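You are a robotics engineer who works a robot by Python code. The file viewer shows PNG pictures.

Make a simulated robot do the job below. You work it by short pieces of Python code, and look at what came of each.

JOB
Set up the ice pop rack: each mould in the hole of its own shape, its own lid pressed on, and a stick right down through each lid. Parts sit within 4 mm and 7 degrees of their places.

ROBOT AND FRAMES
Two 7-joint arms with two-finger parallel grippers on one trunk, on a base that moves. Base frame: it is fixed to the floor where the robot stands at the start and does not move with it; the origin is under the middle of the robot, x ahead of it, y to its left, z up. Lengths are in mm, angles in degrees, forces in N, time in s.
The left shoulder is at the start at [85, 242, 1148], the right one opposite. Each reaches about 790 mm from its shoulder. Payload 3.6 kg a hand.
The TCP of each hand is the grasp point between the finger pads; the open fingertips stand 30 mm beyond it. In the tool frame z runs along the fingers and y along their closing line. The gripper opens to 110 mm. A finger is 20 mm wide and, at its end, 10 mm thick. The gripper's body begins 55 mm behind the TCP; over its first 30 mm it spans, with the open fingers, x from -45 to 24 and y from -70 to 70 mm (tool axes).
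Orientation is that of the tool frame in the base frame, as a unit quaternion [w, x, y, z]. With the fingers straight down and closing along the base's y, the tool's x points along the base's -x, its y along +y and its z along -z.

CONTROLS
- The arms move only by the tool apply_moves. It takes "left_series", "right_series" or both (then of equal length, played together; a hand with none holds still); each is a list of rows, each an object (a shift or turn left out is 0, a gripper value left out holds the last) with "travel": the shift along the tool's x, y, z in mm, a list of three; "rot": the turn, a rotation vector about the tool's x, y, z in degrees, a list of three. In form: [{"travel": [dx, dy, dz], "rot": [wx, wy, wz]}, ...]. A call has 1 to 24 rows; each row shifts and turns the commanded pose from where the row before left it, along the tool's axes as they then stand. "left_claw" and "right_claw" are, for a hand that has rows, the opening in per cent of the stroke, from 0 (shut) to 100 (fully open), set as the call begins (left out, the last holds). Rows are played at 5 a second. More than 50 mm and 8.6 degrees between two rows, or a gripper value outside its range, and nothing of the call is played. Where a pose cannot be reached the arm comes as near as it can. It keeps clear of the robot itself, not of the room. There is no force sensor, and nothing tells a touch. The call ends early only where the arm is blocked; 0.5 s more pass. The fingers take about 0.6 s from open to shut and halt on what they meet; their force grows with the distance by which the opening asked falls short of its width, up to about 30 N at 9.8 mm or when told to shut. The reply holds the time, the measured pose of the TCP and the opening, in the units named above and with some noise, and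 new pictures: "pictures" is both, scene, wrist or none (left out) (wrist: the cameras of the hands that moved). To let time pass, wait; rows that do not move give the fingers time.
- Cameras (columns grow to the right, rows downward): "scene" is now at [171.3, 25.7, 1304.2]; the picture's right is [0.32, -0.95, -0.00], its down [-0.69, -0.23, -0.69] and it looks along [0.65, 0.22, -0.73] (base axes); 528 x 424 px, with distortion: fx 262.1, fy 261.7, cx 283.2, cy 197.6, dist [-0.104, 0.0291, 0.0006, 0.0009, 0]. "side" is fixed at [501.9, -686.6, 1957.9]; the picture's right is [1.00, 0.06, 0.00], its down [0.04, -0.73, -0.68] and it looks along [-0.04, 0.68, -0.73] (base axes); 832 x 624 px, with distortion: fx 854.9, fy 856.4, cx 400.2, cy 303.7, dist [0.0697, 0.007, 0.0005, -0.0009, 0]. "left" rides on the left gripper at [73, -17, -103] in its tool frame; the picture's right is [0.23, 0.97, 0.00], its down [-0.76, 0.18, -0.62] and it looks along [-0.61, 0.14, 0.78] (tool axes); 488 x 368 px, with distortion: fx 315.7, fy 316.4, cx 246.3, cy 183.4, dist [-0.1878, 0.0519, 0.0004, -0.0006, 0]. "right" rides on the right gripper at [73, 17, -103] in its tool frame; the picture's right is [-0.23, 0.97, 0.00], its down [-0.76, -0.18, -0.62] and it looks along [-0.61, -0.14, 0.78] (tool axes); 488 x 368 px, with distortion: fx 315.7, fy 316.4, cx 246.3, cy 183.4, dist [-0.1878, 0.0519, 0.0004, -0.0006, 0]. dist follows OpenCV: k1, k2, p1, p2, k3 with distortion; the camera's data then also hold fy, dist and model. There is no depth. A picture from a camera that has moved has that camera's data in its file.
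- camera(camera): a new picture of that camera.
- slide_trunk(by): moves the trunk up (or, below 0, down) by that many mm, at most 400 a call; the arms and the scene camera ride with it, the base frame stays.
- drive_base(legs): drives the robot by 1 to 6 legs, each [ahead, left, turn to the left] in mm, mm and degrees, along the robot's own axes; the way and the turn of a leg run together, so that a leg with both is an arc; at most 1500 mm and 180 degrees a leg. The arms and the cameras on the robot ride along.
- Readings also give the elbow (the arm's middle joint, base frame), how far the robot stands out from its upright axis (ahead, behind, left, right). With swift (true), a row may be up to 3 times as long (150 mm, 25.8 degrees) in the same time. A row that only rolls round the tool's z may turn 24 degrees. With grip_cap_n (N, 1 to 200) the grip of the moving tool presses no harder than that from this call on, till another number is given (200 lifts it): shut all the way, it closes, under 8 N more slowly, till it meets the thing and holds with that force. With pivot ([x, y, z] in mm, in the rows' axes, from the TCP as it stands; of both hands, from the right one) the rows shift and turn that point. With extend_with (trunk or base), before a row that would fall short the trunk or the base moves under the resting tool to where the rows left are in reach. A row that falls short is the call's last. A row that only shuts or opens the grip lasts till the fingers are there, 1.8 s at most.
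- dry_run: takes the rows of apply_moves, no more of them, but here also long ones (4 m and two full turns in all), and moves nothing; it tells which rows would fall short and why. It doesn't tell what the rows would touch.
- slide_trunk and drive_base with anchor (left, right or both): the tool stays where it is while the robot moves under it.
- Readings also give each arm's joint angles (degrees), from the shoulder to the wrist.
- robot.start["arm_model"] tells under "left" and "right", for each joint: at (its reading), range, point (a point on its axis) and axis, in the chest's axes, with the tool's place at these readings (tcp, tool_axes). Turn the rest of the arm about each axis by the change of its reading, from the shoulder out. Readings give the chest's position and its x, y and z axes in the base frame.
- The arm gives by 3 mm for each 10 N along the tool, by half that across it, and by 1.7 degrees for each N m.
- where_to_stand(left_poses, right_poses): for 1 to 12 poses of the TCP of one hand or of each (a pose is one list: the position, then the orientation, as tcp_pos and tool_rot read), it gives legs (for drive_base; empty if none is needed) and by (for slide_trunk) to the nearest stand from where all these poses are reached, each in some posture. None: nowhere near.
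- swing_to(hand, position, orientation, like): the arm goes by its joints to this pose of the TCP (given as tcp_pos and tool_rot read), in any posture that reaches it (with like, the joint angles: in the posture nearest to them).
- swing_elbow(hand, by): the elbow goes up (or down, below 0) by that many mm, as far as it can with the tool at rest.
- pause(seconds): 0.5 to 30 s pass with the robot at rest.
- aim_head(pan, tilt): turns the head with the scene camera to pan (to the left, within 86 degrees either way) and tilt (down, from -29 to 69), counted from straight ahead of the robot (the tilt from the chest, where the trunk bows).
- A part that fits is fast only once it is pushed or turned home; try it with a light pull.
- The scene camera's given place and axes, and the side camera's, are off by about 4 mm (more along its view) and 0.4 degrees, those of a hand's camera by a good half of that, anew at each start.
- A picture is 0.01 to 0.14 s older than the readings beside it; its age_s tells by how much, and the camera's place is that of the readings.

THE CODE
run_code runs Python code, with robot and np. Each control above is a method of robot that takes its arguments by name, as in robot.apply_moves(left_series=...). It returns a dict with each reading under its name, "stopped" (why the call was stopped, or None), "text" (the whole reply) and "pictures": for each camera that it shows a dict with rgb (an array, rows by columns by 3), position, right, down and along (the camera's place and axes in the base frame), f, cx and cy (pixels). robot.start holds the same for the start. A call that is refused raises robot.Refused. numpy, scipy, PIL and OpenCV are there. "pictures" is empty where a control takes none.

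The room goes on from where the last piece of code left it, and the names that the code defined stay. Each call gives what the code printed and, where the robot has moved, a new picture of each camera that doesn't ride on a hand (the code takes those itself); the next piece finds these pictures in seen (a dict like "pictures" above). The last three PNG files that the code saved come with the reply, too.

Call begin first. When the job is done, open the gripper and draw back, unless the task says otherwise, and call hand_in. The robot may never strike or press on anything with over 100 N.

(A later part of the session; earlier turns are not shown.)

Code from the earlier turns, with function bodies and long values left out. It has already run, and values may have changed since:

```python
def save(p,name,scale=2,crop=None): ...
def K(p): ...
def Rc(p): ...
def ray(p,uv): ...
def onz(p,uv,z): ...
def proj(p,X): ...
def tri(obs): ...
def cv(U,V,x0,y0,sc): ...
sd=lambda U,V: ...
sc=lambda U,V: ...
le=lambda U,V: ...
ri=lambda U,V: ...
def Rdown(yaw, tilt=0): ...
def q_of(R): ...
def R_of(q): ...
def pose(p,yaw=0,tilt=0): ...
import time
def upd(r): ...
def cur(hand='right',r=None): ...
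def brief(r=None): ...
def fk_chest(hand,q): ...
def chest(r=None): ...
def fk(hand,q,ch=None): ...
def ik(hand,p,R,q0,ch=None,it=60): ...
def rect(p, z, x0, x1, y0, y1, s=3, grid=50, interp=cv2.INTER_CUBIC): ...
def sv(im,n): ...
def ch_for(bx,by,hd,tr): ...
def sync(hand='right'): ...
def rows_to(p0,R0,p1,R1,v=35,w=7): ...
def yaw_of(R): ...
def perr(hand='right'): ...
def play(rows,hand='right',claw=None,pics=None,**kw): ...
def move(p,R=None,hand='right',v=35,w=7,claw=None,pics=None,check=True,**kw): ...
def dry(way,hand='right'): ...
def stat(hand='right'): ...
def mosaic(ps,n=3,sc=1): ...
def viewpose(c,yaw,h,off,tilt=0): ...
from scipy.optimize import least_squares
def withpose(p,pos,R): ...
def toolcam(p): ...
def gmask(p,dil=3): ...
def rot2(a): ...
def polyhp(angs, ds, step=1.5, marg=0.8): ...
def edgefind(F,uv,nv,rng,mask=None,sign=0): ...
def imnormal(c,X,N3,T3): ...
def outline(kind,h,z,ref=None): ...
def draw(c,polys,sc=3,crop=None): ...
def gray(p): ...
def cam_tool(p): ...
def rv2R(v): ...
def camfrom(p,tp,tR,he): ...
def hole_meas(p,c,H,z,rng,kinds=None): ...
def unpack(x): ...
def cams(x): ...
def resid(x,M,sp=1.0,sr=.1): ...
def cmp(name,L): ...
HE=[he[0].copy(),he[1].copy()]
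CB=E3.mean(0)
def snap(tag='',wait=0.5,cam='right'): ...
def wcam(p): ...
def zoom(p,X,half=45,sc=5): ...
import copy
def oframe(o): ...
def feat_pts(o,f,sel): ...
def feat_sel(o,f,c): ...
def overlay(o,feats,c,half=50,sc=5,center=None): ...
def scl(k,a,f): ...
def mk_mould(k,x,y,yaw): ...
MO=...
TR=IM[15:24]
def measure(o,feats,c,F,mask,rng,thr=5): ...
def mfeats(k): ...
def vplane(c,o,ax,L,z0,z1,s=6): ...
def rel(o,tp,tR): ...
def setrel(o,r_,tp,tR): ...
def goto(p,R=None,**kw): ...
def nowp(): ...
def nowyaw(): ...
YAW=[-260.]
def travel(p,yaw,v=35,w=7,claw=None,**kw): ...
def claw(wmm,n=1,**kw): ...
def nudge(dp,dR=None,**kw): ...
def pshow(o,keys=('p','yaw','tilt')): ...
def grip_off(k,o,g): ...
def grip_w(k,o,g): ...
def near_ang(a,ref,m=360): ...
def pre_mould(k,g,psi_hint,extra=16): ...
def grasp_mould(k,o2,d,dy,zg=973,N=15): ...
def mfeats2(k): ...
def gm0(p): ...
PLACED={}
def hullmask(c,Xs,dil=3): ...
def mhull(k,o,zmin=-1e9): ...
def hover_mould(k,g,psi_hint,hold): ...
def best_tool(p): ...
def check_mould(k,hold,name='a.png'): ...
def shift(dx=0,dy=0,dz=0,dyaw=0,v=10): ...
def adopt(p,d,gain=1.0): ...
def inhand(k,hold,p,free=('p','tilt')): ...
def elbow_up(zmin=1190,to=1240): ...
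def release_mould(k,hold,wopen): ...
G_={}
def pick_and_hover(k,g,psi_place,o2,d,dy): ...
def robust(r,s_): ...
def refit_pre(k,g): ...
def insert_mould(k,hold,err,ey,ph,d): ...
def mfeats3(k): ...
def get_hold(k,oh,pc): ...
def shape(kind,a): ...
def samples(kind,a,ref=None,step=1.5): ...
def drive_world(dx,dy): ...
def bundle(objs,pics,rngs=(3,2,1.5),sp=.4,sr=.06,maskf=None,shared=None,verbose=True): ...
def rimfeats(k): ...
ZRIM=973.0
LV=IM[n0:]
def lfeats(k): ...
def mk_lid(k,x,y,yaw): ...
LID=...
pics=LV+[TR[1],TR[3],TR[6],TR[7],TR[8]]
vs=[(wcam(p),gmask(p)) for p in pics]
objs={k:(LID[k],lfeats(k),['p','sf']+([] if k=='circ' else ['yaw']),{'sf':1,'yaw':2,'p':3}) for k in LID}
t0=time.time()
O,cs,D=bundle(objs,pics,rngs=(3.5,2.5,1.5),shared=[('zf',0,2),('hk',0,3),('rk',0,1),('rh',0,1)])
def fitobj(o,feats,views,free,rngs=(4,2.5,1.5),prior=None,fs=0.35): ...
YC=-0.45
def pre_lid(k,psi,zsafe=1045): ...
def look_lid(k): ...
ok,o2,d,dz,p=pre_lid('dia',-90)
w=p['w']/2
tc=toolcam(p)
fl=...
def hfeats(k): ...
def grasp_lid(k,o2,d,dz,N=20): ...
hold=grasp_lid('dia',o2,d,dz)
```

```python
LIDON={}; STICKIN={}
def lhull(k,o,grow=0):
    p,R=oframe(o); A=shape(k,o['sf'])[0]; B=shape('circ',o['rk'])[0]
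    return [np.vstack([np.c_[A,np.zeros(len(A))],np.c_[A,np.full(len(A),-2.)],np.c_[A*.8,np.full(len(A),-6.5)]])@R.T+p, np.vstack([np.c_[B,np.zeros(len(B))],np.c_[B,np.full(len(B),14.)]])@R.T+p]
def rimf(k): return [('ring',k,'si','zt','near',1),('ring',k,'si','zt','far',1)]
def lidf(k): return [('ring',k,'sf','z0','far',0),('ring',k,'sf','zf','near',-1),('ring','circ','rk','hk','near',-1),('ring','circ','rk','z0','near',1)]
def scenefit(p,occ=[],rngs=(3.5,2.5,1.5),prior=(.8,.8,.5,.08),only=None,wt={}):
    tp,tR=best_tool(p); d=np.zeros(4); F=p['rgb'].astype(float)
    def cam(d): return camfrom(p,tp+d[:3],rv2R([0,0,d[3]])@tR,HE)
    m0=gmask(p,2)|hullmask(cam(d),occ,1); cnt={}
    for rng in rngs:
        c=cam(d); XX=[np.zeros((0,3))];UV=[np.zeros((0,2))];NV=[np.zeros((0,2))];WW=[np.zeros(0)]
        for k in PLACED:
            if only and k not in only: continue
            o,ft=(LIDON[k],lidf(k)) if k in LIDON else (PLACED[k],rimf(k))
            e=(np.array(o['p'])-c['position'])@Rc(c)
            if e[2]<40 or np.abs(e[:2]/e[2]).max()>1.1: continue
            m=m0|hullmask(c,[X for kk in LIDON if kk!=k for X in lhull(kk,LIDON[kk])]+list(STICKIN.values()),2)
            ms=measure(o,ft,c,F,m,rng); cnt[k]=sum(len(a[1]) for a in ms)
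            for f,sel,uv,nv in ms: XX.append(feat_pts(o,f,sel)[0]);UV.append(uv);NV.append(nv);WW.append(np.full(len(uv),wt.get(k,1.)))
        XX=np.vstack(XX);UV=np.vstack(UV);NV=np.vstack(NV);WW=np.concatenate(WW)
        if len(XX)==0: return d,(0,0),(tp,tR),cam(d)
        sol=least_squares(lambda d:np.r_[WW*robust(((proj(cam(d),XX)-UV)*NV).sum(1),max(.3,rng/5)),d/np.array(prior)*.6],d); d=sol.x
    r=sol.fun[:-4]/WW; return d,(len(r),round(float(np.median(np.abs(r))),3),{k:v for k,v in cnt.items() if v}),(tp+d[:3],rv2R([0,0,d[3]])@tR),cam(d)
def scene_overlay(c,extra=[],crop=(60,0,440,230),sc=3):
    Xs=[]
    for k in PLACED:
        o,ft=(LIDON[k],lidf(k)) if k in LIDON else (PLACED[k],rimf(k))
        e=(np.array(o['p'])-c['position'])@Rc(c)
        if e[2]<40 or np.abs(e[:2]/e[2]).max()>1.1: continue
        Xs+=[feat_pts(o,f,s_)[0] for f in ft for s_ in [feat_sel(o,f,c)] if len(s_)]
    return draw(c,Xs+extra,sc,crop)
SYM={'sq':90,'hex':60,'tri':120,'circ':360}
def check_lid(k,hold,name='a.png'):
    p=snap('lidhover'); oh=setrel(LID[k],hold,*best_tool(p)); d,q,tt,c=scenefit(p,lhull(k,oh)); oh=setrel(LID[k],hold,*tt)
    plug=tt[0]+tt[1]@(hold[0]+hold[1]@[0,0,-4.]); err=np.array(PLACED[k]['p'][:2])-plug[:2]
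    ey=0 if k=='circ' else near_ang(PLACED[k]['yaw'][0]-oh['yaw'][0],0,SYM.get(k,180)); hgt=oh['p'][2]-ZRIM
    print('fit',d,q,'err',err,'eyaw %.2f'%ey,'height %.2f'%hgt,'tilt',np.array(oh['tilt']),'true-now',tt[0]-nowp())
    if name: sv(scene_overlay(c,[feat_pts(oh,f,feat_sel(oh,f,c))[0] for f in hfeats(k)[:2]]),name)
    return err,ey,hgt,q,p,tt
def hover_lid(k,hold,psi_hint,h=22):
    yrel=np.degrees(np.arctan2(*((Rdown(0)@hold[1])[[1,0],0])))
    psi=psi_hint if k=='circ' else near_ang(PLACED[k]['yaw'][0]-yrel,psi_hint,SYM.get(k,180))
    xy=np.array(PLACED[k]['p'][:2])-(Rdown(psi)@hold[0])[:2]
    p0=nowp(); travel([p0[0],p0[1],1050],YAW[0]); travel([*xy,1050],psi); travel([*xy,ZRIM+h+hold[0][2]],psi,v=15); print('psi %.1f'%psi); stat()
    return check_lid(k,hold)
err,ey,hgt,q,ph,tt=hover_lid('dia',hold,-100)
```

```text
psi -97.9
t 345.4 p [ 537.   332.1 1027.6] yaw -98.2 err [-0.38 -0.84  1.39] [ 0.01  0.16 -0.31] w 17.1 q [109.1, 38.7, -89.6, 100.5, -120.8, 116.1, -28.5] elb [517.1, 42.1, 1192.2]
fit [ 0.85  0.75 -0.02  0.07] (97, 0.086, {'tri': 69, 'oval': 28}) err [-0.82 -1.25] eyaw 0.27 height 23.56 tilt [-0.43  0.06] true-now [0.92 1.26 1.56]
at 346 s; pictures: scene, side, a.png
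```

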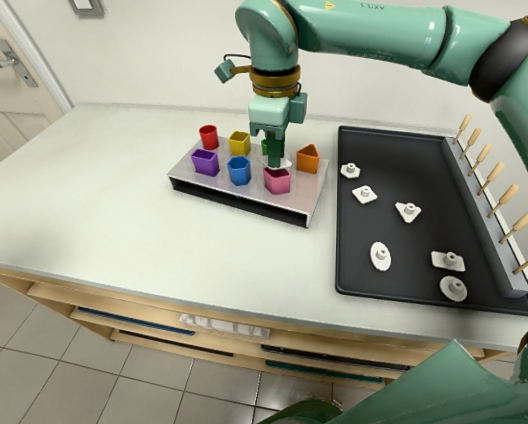

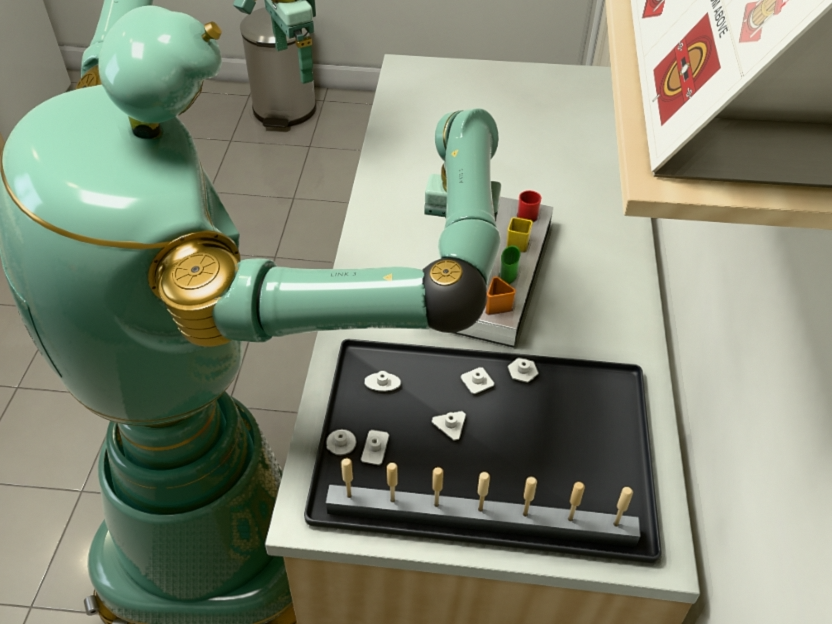

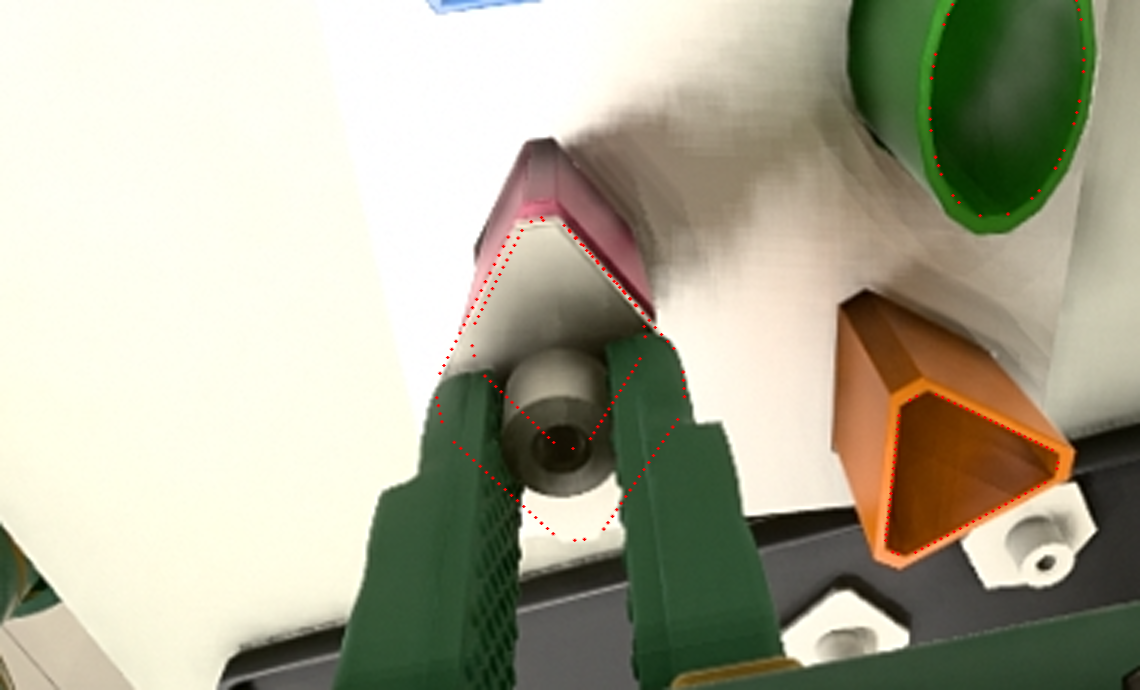

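```python
def align_lid(k,hold,err,ey,hgt,h=9,tol=.35,n=4):
    for i in range(n):
        shift(err[0],err[1],h-hgt if i==0 or abs(h-hgt)>1.2 else 0,ey if abs(ey)>.25 else 0,v=6); err,ey,hgt,q,ph,tt=check_lid(k,hold)
        assert np.linalg.norm(err)<3
        if np.linalg.norm(err)<tol and abs(ey)<.5: break
    return err,ey,hgt,tt
err,ey,hgt,tt=align_lid('dia',hold,err,ey,hgt)
sc_=robot.camera(camera='scene')['pictures']['scene']; sv(zoom(sc_,[537,334,980],35,12),'b.png')
```

```text
fit [ 0.53  0.62 -0.53  0.04] (99, 0.079, {'tri': 69, 'oval': 30}) err [ 0.58 -0.44] eyaw -0.33 height 8.61 tilt [-0.46  0.01] true-now [0.32 1.72 1.17]
fit [0.75 1.08 0.06 0.08] (97, 0.081, {'tri': 69, 'oval': 28}) err [-0.16  0.61] eyaw 0.23 height 7.55 tilt [-0.47  0.01] true-now [0.48 1.11 0.1 ]
fit [ 0.15 -0.12  0.43  0.  ] (97, 0.069, {'tri': 69, 'oval': 28}) err [-0.07  0.05] eyaw 0.16 height 9.44 tilt [-0.49  0.03] true-now [0.57 1.07 0.54]
at 349 s; pictures: scene, side, a.png, b.png
```

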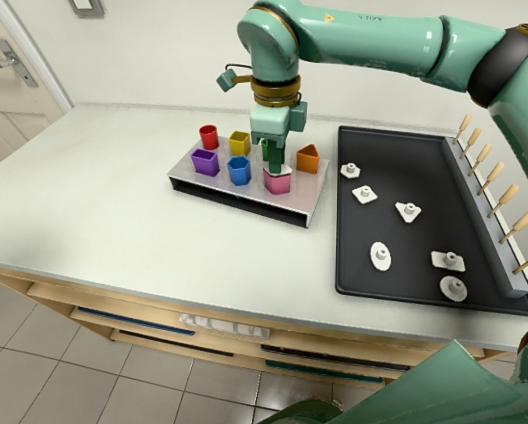

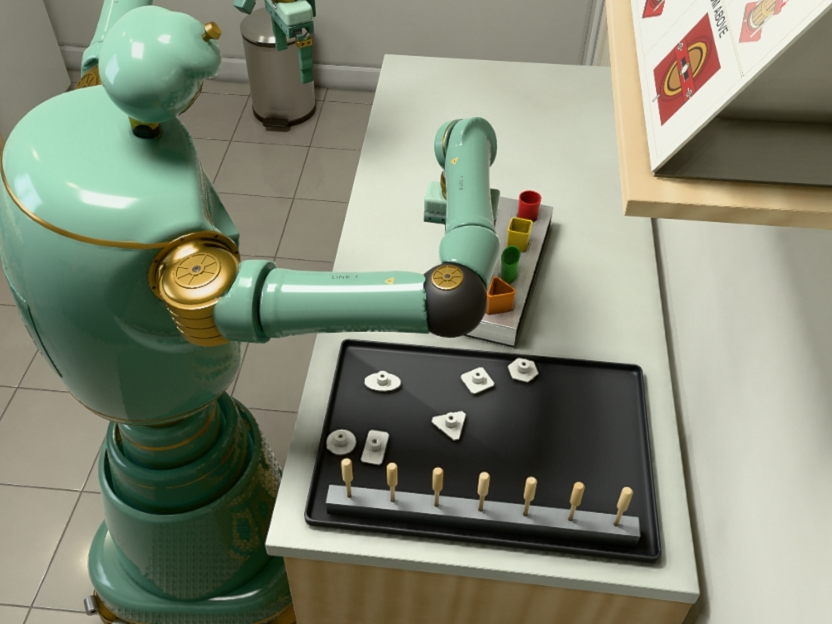

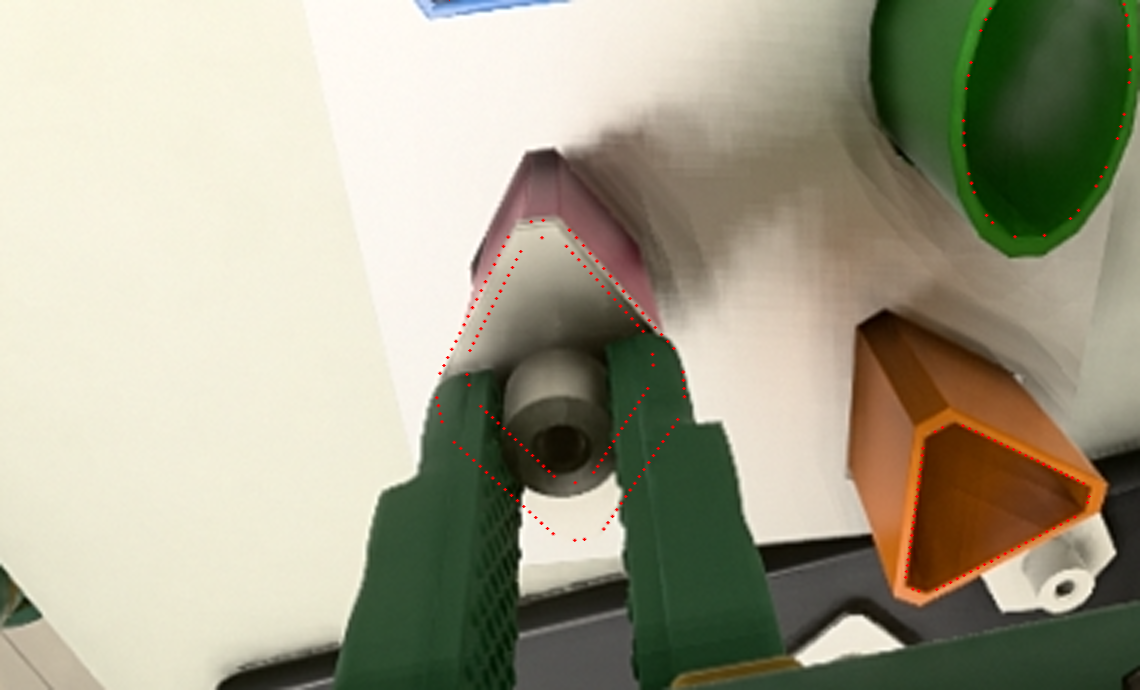

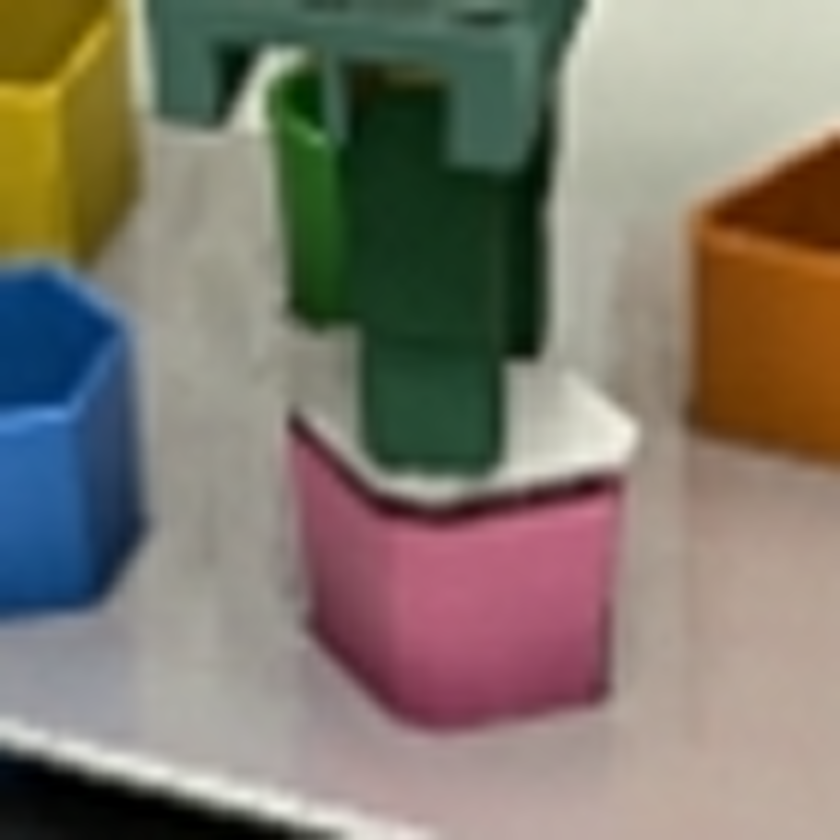

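```python
def lid_inhand(k,hold,p,tt):
    c=camfrom(p,*tt,HE); ft=[('ring',k,'sf','z0','far',0),('ring',k,'sf','zf2','near',0),('ring','circ','rk','hk','near',0),('ring','circ','rk','hk','far',0)]
    o=setrel(LID[k],hold,*tt); o['zf2']=[-2.]
    o=fitobj(o,ft,[(c,gmask(p,0))],[('p',2)],rngs=(2.5,2),prior={'p':2}); return rel(o,*tt)[0][2]-hold[0][2],o['q']
def press_step(k,hold,dz,log):
    shift(0,0,-dz,v=3); p=snap('press',0.6); oh=setrel(LID[k],hold,*best_tool(p)); d,q,tt,c=scenefit(p,lhull(k,oh)); oh=setrel(LID[k],hold,*tt)
    sl,q2=lid_inhand(k,hold,p,tt); log.append(p)
    cmdh=nowp()[2]-hold[0][2]-ZRIM
    print('cmd h %.1f'%cmdh,'h %.2f'%(oh['p'][2]-ZRIM),'read h %.2f'%(cam_tool(p)[0][2]*.7+.3*p['tcp'][2]-hold[0][2]-ZRIM),'slip %.2f'%sl,'xy',np.array(oh['p'][:2])-PLACED[k]['p'][:2],'tilt',np.array(oh['tilt']),q[:2],'w',p['w'])
    return oh['p'][2]-ZRIM,cmdh,sl
CB[:3]+=tt[0]-nowp(); log=[]
for i in range(6):
    h_,ch_,sl=press_step('dia',hold,2,log)
    if h_-ch_>4: break
sv(mosaic([p['rgb'][30:200,170:330] for p in log],3,3),'a.png')
sc_=robot.camera(camera='scene')['pictures']['scene']; sv(zoom(sc_,[537,334,980],35,12),'b.png')
```

```text
cmd h 7.4 h 6.90 read h 6.14 slip -1.81 xy [-0.21  0.37] tilt [-0.52 -0.04] (99, 0.097) w 17.1
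cmd h 5.4 h 5.81 read h 5.79 slip -1.80 xy [ 0.26 -0.09] tilt [-0.44  0.01] (98, 0.1) w 17.1
cmd h 3.4 h 2.97 read h 2.53 slip -1.83 xy [-0.24 -0.02] tilt [-0.48 -0.04] (99, 0.082) w 17.1
cmd h 1.4 h 1.49 read h 0.85 slip -1.80 xy [ 0.31 -0.72] tilt [-0.44  0.  ] (99, 0.084) w 17.1
cmd h -0.6 h 1.39 read h 1.26 slip -1.81 xy [ 0.12 -0.48] tilt [-0.51 -0.16] (99, 0.088) w 17.1
cmd h -2.6 h 1.36 read h 1.18 slip -1.81 xy [-0.1  -0.38] tilt [-0.49 -0.24] (99, 0.08) w 17.1
at 356 s; pictures: scene, side, a.png, b.png
```

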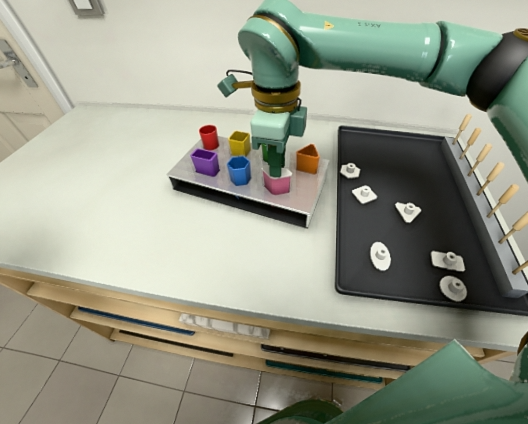

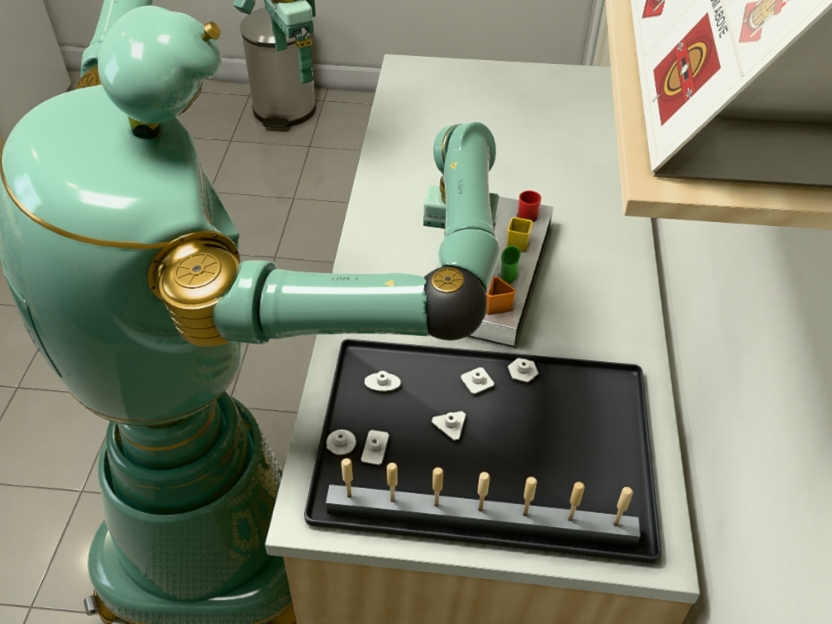

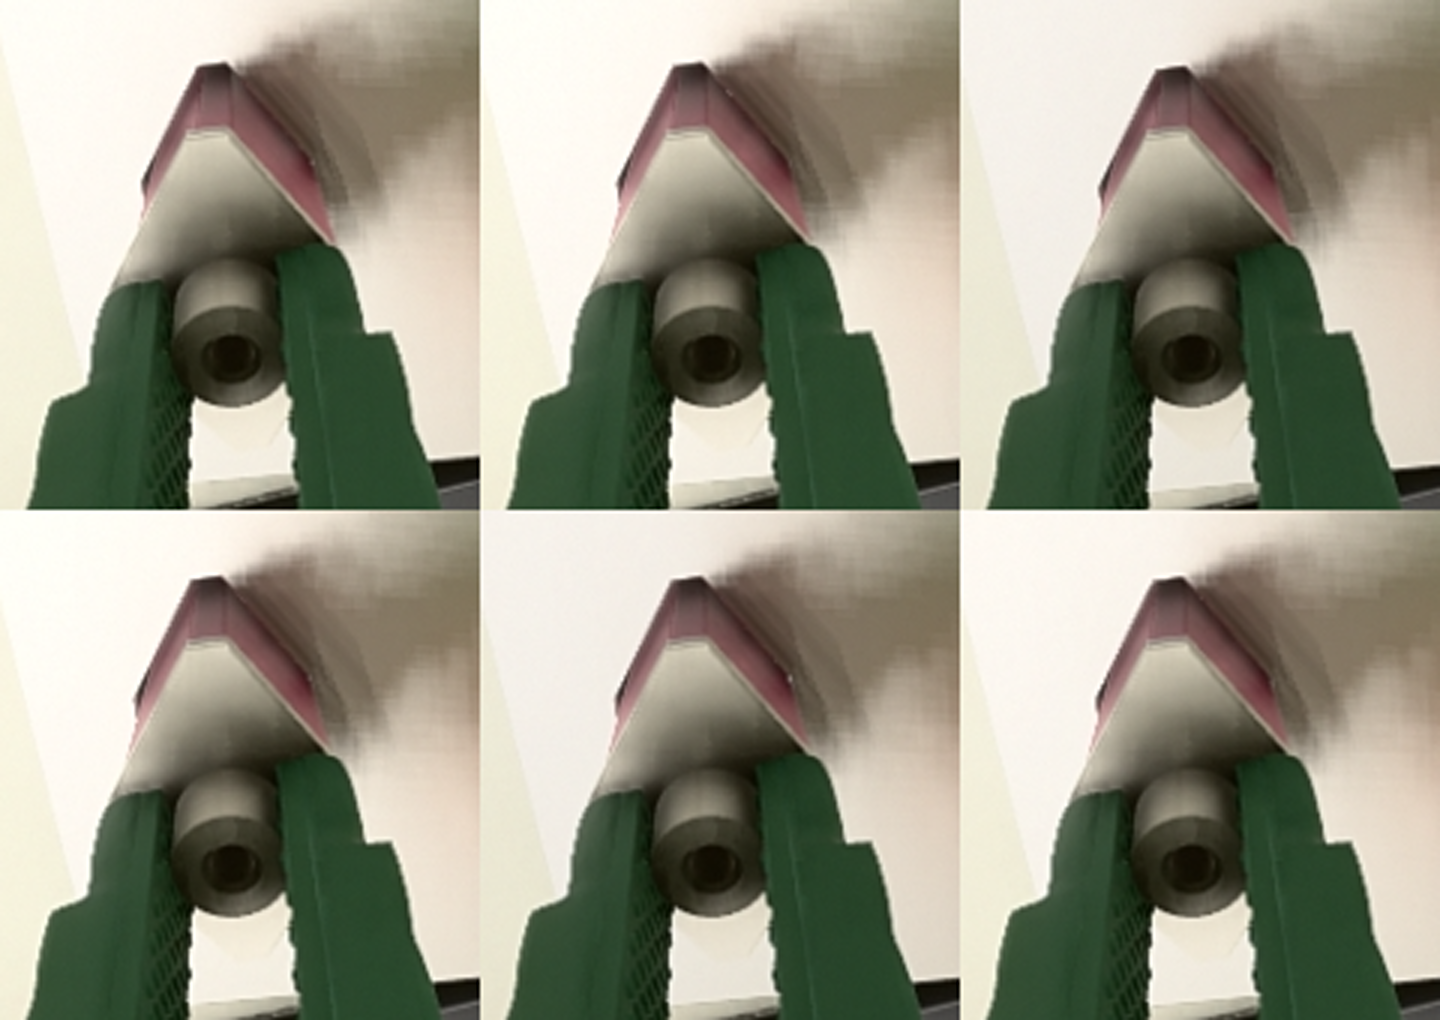

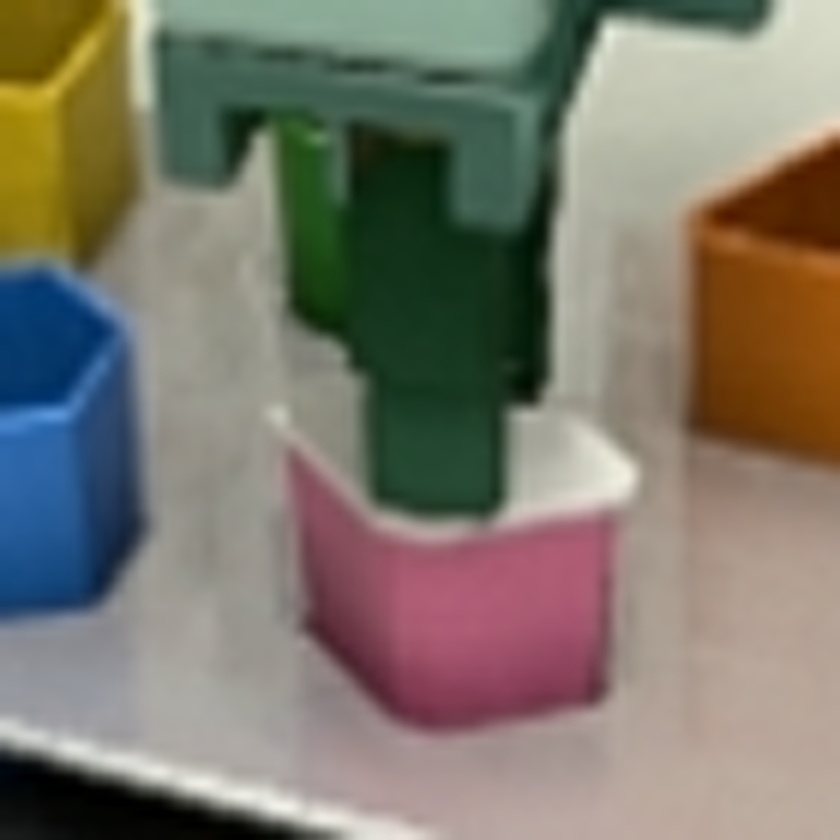

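```python
log=[]
for i in range(2): h_,ch_,sl=press_step('dia',hold,2,log)
upd(robot.pause(seconds=.5))
press_step('dia',hold,-8,log); s1=robot.camera(camera='scene')['pictures']['scene']
press_step('dia',hold,-6,log); s2=robot.camera(camera='scene')['pictures']['scene']
sv(mosaic([p['rgb'][30:200,170:330] for p in log],4,2.2),'a.png')
sv(np.hstack([zoom(s_,[537,334,970],30,11) for s_ in (s1,s2)]),'b.png')
```

```text
time: 356.1
left_tcp_pos: [230.0, 680.7, 1142.1]
left_tool_rot: [-0.001, -0.259, 0.966, -0.001]
left_grip_width: 110.2
left_joint angles: [143.2, 59.1, -107.1, 114.0, 161.3, -124.3, 97.7]
left_elbow: [-37.1, 774.2, 1268.8]
right_tcp_pos: [536.5, 329.6, 1005.7]
right_tool_rot: [0.0, 0.756, 0.655, 0.0]
right_grip_width: 17.1
right_joint angles: [106.4, 39.1, -90.0, 101.3, -121.9, 113.6, -27.0]
right_elbow: [518.2, 42.5, 1177.2]
right joints allow a turn about the tool's z of: [220.0, -150.0]
trunk travel left (down, up): [-268.0, 495.0]
robot x, y, heading: [15.7, 236.3, 30.3]
stands out: [586.0, 299.0, 566.0, 479.0]
chest position: [68.2, 264.9, 1154.8]
chest axes: [[0.8533, 0.4902, -0.1778], [-0.4981, 0.8671, -0.0001], [0.1541, 0.0887, 0.9841]]
head pan, tilt: [-25.0, 47.9]
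Traceback (most recent call last):
  File "code29", line 16, in shift
    return travel(nowp()+[dx,dy,dz],YAW[0]+dyaw,v=v)
  File "code23", line 25, in travel
    r=goto(p0+(p-p0)*i/n,y0+(yaw-y0)*i/n,v=v,w=w,claw=claw,**kw)
  File "code23", line 17, in goto
    return move(np.array(p,float)-CB[:3],rv2R(CB[3:]).T@R,**kw)
  File "code11", line 33, in move
    print(r['text']); raise RuntimeError('off %s %s'%(e,a))
                      ^^^^^^^^^^^^^^^^^^^^^^^^^^^^^^^^^^^^^
RuntimeError: off [-0.47 -2.26  6.59] [ 0.    0.   -0.25]
at 356 s; pictures: scene, side
```

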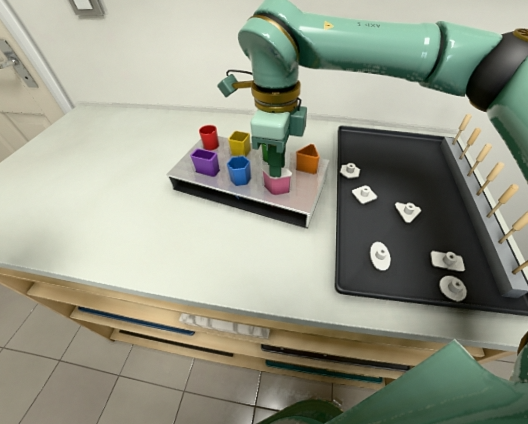

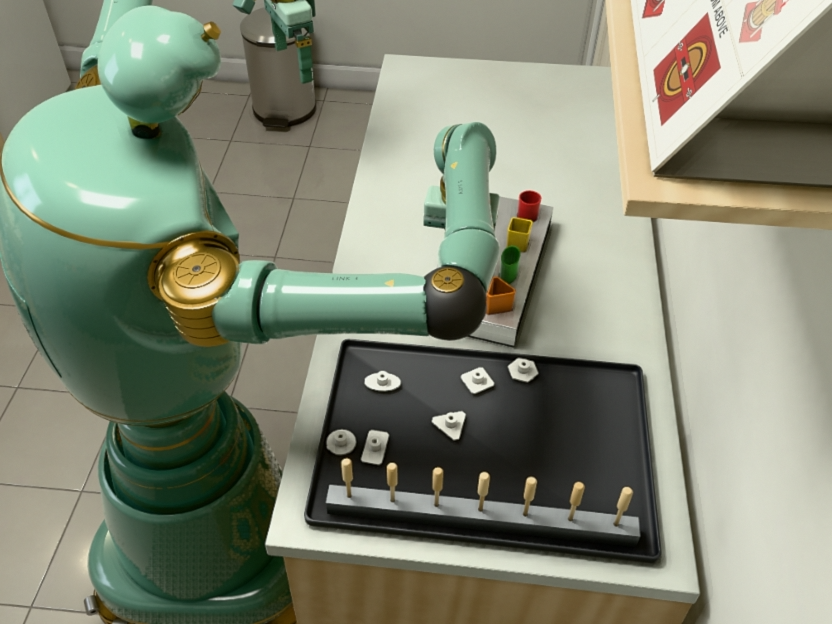

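```python
def shift(dx=0,dy=0,dz=0,dyaw=0,v=10,**kw): return travel(nowp()+[dx,dy,dz],YAW[0]+dyaw,v=v,**kw)
def press_step(k,hold,dz,log):
    shift(0,0,-dz,v=3,check=False); p=snap('press',0.6); oh=setrel(LID[k],hold,*best_tool(p)); d,q,tt,c=scenefit(p,lhull(k,oh)); oh=setrel(LID[k],hold,*tt)
    sl,q2=lid_inhand(k,hold,p,tt); log.append(p)
    cmdh=nowp()[2]-hold[0][2]-ZRIM
    print('cmd h %.1f'%cmdh,'h %.2f'%(oh['p'][2]-ZRIM),'read h %.2f'%(cam_tool(p)[0][2]*.7+.3*p['tcp'][2]-hold[0][2]-ZRIM),'slip %.2f'%sl,'xy',np.array(oh['p'][:2])-PLACED[k]['p'][:2],'tilt',np.array(oh['tilt']),q[:2],'w',p['w'])
    return oh['p'][2]-ZRIM,cmdh,sl
log=[]
press_step('dia',hold,2,log)
press_step('dia',hold,-8,log); s1=robot.camera(camera='scene')['pictures']['scene']
press_step('dia',hold,-6,log); s2=robot.camera(camera='scene')['pictures']['scene']
sv(mosaic([p['rgb'][30:200,170:330] for p in log],3,3),'a.png')
sv(np.hstack([zoom(s_,[537,334,970],30,11) for s_ in (s1,s2)]),'b.png')
```

```text
cmd h -6.6 h 1.43 read h 1.89 slip -1.82 xy [-0.48 -0.09] tilt [-0.45 -0.35] (99, 0.102) w 17.1
cmd h 1.4 h 2.18 read h 2.31 slip -1.81 xy [0.13 0.22] tilt [-0.46  0.09] (98, 0.097) w 17.1
cmd h 7.4 h 7.58 read h 7.31 slip -1.80 xy [ 0.21 -0.53] tilt [-0.48  0.06] (97, 0.086) w 17.1
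at 360 s; pictures: scene, side, a.png, b.png
```

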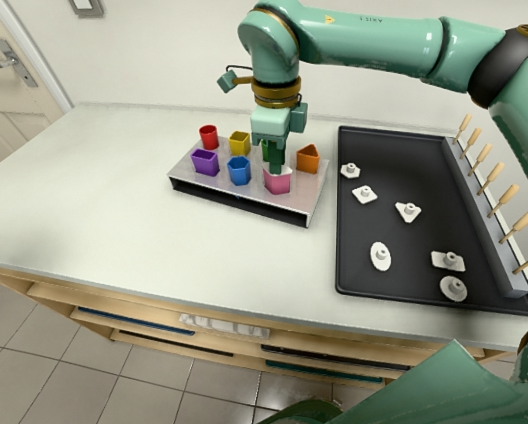

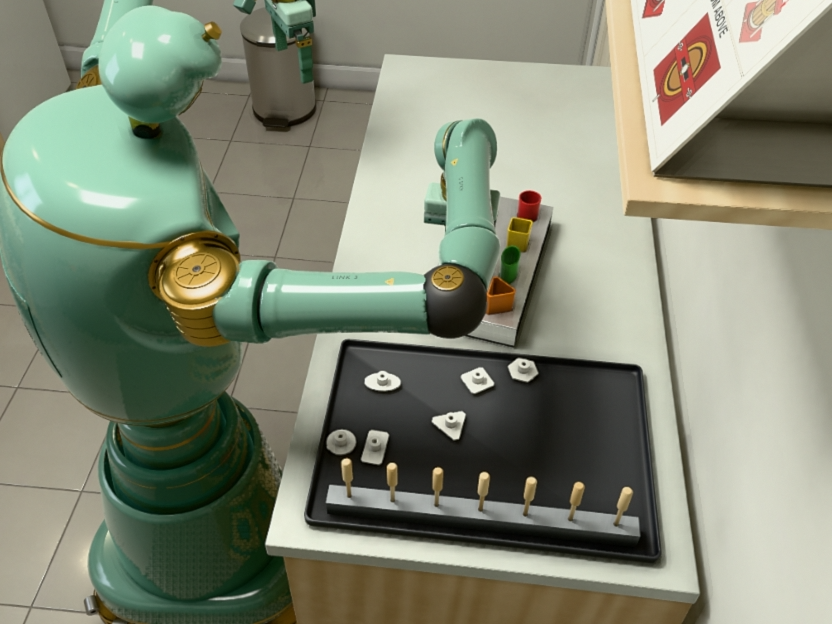

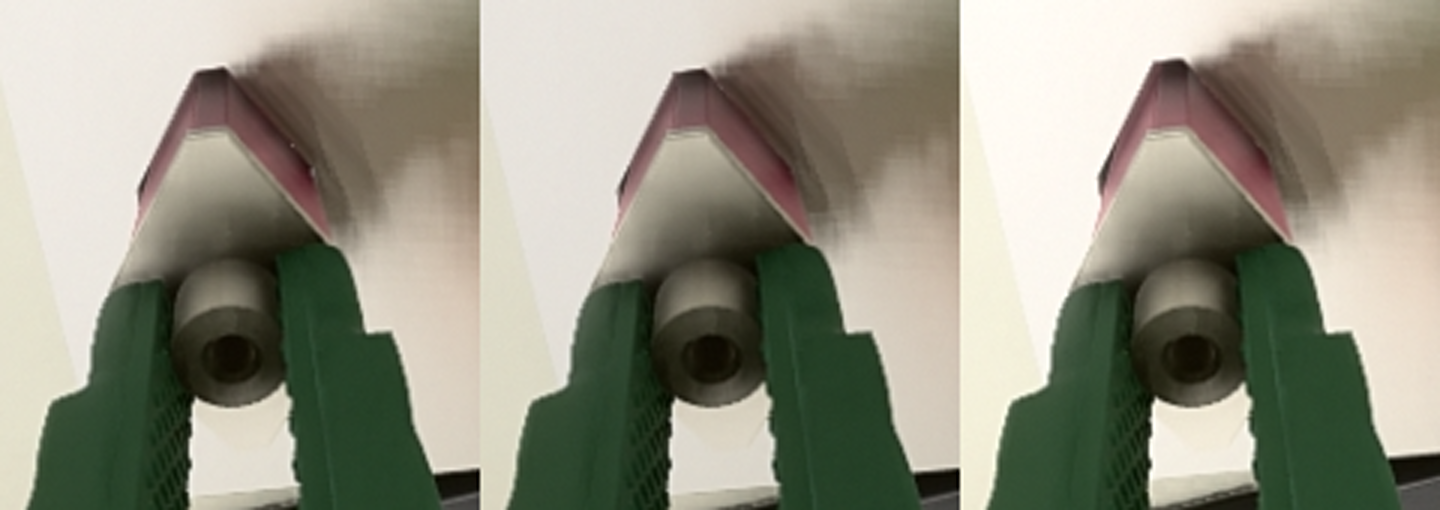

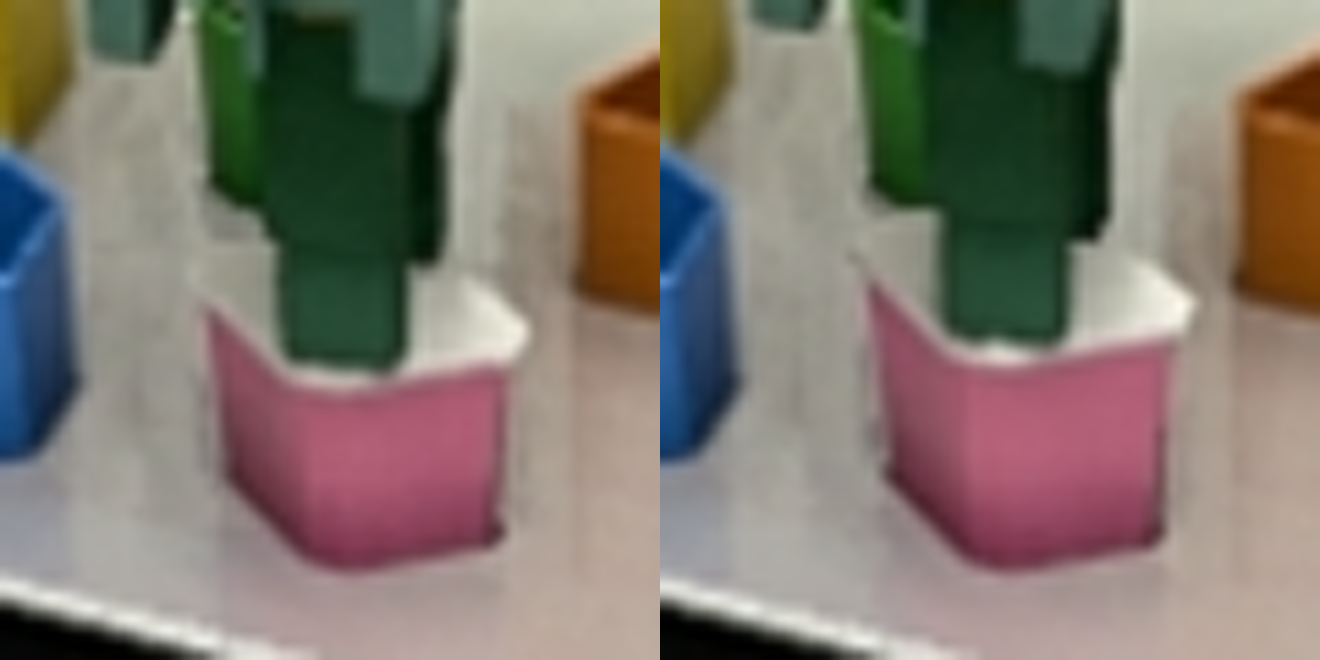

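```python
press_step('dia',hold,-7,log); s3=robot.camera(camera='scene')['pictures']['scene']
press_step('dia',hold,10,log); press_step('dia',hold,5,log); s4=robot.camera(camera='scene')['pictures']['scene']
sv(np.hstack([zoom(s_,[537,334,970],30,11) for s_ in (s3,s4)]),'b.png')
```

```text
cmd h 14.4 h 14.68 read h 14.87 slip -1.82 xy [0.48 0.06] tilt [-0.41  0.07] (96, 0.091) w 17.1
cmd h 4.4 h 5.17 read h 5.38 slip -1.79 xy [ 0.32 -0.03] tilt [-0.43  0.18] (99, 0.086) w 17.1
cmd h -0.6 h 1.71 read h 1.86 slip -1.82 xy [0.15 0.11] tilt [-0.46  0.13] (98, 0.081) w 17.1
at 365 s; pictures: scene, side, b.png
```

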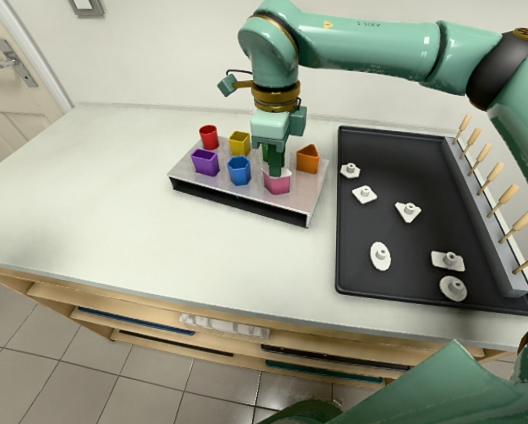

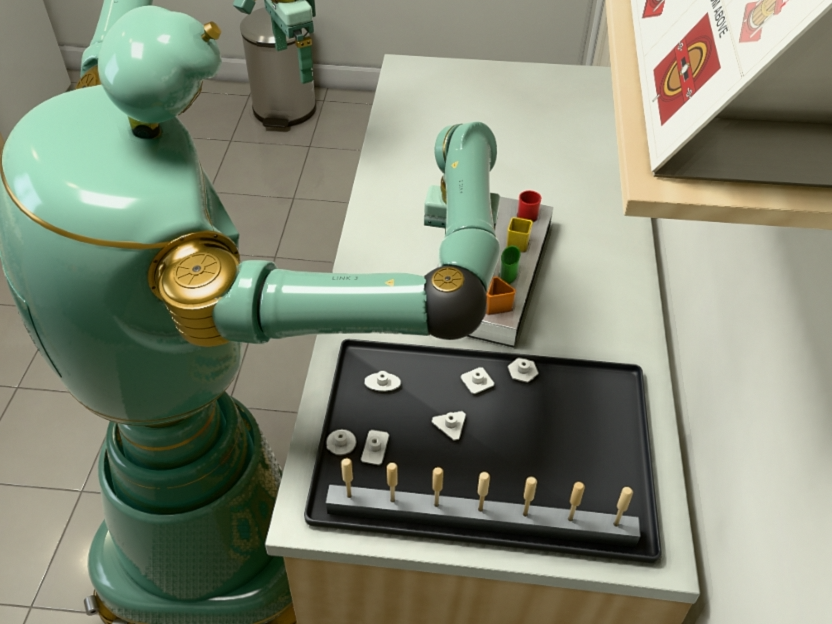

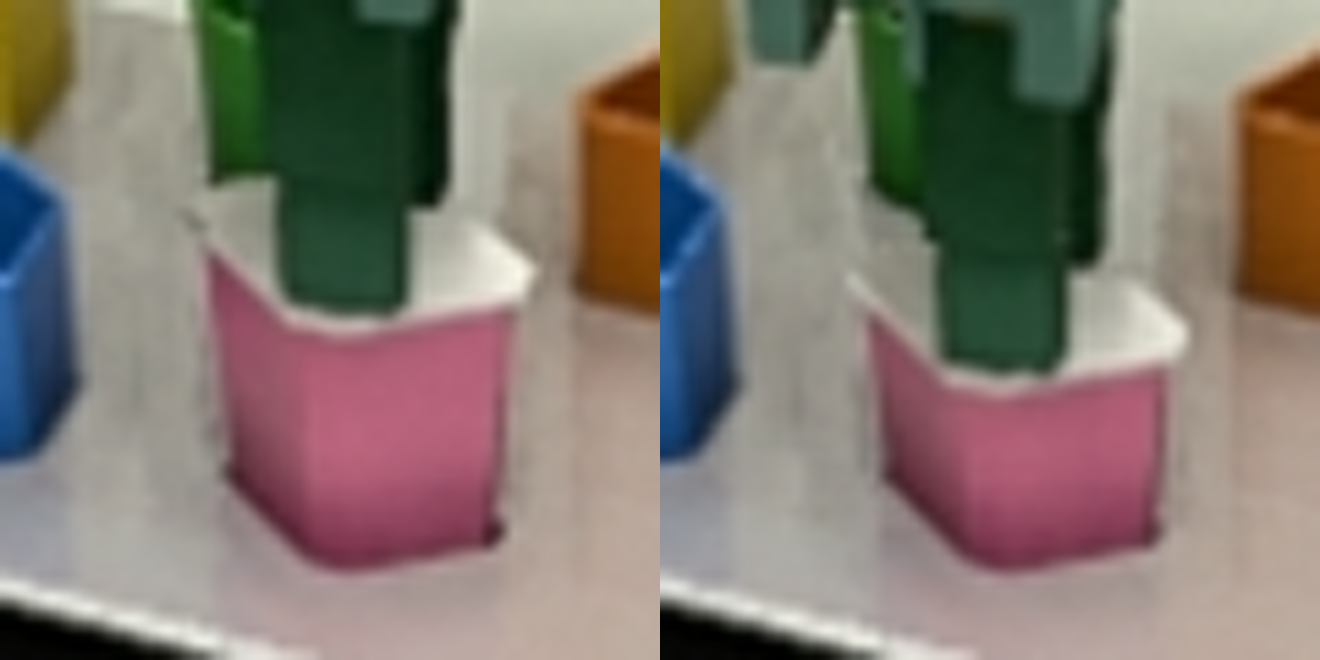

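```python
def release_lid(k,hold):
    shift(0,0,1.5,v=3,check=False); claw(30,2); shift(0,0,28,v=12)
    o=copy.deepcopy(LID[k]); o['p']=[*PLACED[k]['p'][:2],ZRIM+1.8]; o['yaw']=list(PLACED[k]['yaw']); o['tilt']=[0,0]; o['zf']=[-2.]
    p=snap('lidon'); d,q,tt,c=scenefit(p,lhull(k,o),only=[kk for kk in PLACED if kk!=k]) if len(PLACED)>1 else None
    ft=[('ring',k,'sf','zf','near',-1),('ring','circ','rk','hk','near',0),('ring','circ','rk','hk','far',0),('ring','circ','rk','z0','near',1),('ring','circ','rh','hk','all',1)]
    o2=fitobj(o,ft,[(c,gmask(p,1))],['p'],rngs=(3,2),prior={('p',2):.3,'p':1.5}); print('lid on',k,o2['q'],np.array(o2['p'])-o['p'],q)
    LIDON[k]=o2; sv(overlay(o2,ft,c,70,4),'b.png'); shift(0,0,20); CB[:3]=[.5,.6,.2]
release_lid('dia',hold)
for k in LID: LID[k]['zf']=[-0.3]
ok,o2,d,dz,p=pre_lid('tri',-130)
```

```text
lid on dia (128, 0.395, 0.66) [-1.26 -0.68  0.21] (94, 0.088, {'tri': 69, 'oval': 25})
t 371.5 p [529.5  65.1 951.3] yaw -130.5 err [-2.28 -0.56 -0.5 ] [ 0.16  0.2  -0.46] w 32.3 q [104.9, 89.4, -96.3, 126.7, -125.1, 107.5, -16.7] elb [390.8, -190.5, 1150.4]
(131, 0.243, 0.76) p [531.68  66.13 891.62] yaw [47.35] tilt [0 0]
ok True rel [ 0.65  1.57 60.22] corr [ 1.96 -0.82]
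at 372 s; pictures: scene, side, b.png, a.png
```

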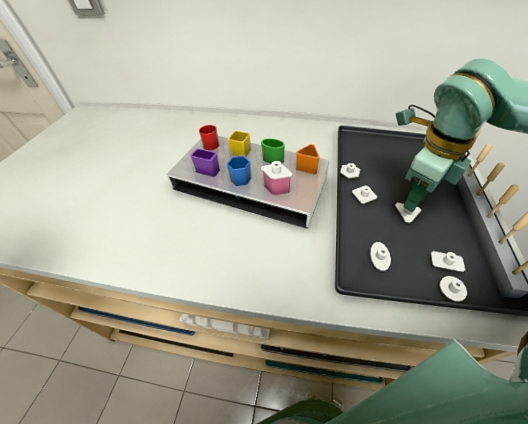

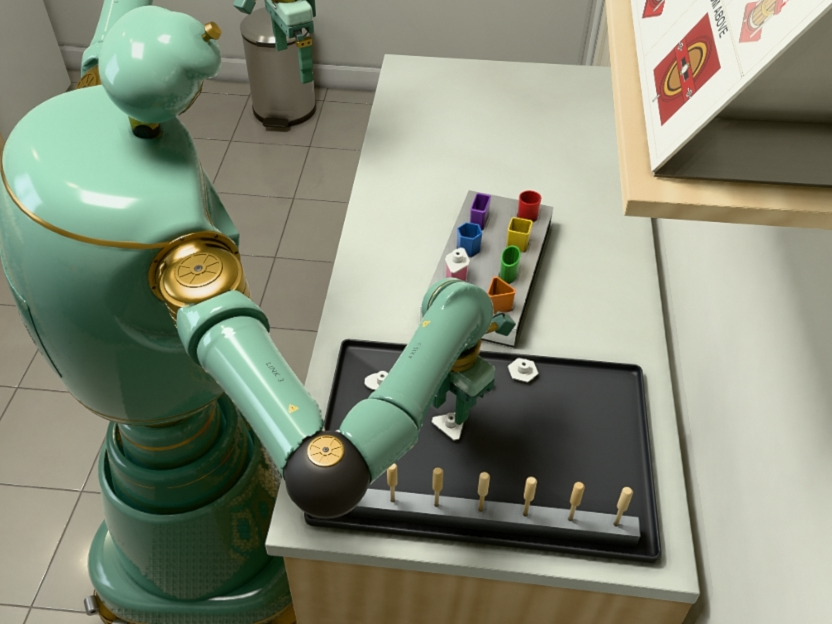

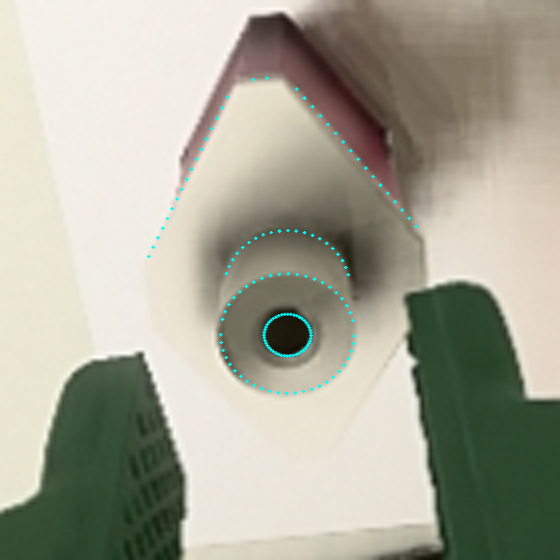

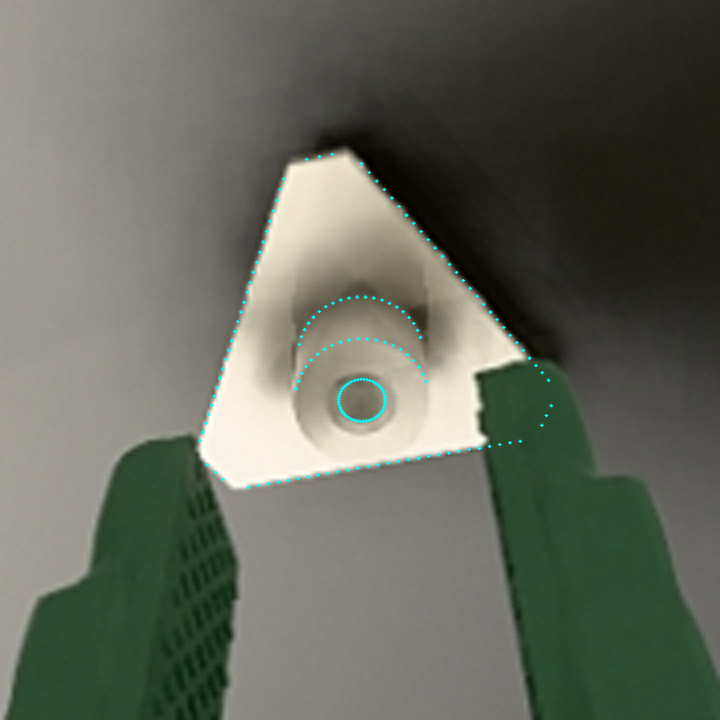

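```python
hold=grasp_lid('tri',o2,d,dz)
WT={}
def check_lid(k,hold,name='a.png'):
    p=snap('lidhover'); oh=setrel(LID[k],hold,*best_tool(p)); d,q,tt,c=scenefit(p,lhull(k,oh),wt={kk:WT.get(kk,.5) for kk in LIDON}); oh=setrel(LID[k],hold,*tt)
    plug=tt[0]+tt[1]@(hold[0]+hold[1]@[0,0,-4.]); err=np.array(PLACED[k]['p'][:2])-plug[:2]
    ey=0 if k=='circ' else near_ang(PLACED[k]['yaw'][0]-oh['yaw'][0],0,SYM.get(k,180)); hgt=oh['p'][2]-ZRIM
    print('fit',d,q,'err',err,'eyaw %.2f'%ey,'height %.2f'%hgt,'tilt',np.array(oh['tilt']),'true-now',tt[0]-nowp())
    if name: sv(scene_overlay(c,[feat_pts(oh,f,feat_sel(oh,f,c))[0] for f in hfeats(k)[:2]],crop=(0,0,488,230)),name)
    return err,ey,hgt,q,p,tt
err,ey,hgt,q,ph,tt=hover_lid('tri',hold,-192)
err,ey,hgt,tt=align_lid('tri',hold,err,ey,hgt)
```

```text
at36 (83, 0.314, 0.61) [-0.46 -0.83 36.02] 32.3
open (76, 0.289, 0.57) [ 0.72 -0.19 30.97]
t 377.3 p [530.5  63.8 923.4] yaw -130.5 err [-2.65 -0.94  1.04] [ 0.21  0.1  -0.46] w 16.7 q [100.9, 89.1, -98.3, 126.0, -125.6, 100.8, -13.8] elb [389.9, -188.8, 1147.0]
held (53, 0.201, 0.74) [ 0.87 -0.1  31.11] tilt [-0.12  0.27] dyaw 1.26 w 16.7
psi -193.6
t 383.7 p [ 601.9  276.3 1025.8] yaw 166.3 err [-0.61  0.03 -0.11] [ 0.    0.   -0.08] w 16.7 q [101.9, 46.1, -80.0, 94.2, -132.5, 126.1, 47.5] elb [515.0, 5.2, 1162.4]
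fit [-0.02  0.82  0.67 -0.02] (197, 0.112, {'sq': 53, 'dia': 10, 'rect': 54, 'oval': 36, 'hex': 44}) err [ 0.44 -0.74] eyaw 0.12 height 23.05 tilt [0.04 0.4 ] true-now [-0.35  0.75  1.05]
fit [ 0.11  0.6   0.66 -0.03] (139, 0.086, {'sq': 38, 'dia': 6, 'rect': 31, 'oval': 36, 'hex': 28}) err [-0.24  0.57] eyaw 0.06 height 8.64 tilt [0.02 0.33] true-now [-0.15  0.19  0.68]
fit [0.3  0.26 0.29 0.  ] (140, 0.09, {'sq': 38, 'dia': 7, 'rect': 31, 'oval': 36, 'hex': 28}) err [ 0.47 -0.66] eyaw 0.09 height 8.05 tilt [0.05 0.35] true-now [-0.61  0.83  0.1 ]
fit [0.43 0.3  0.24 0.  ] (140, 0.088, {'sq': 38, 'dia': 7, 'rect': 31, 'oval': 36, 'hex': 28}) err [-0.1  0.1] eyaw 0.11 height 8.42 tilt [0.06 0.37] true-now [-0.5   0.73  0.47]
at 388 s; pictures: scene, side, c.png, a.png
```

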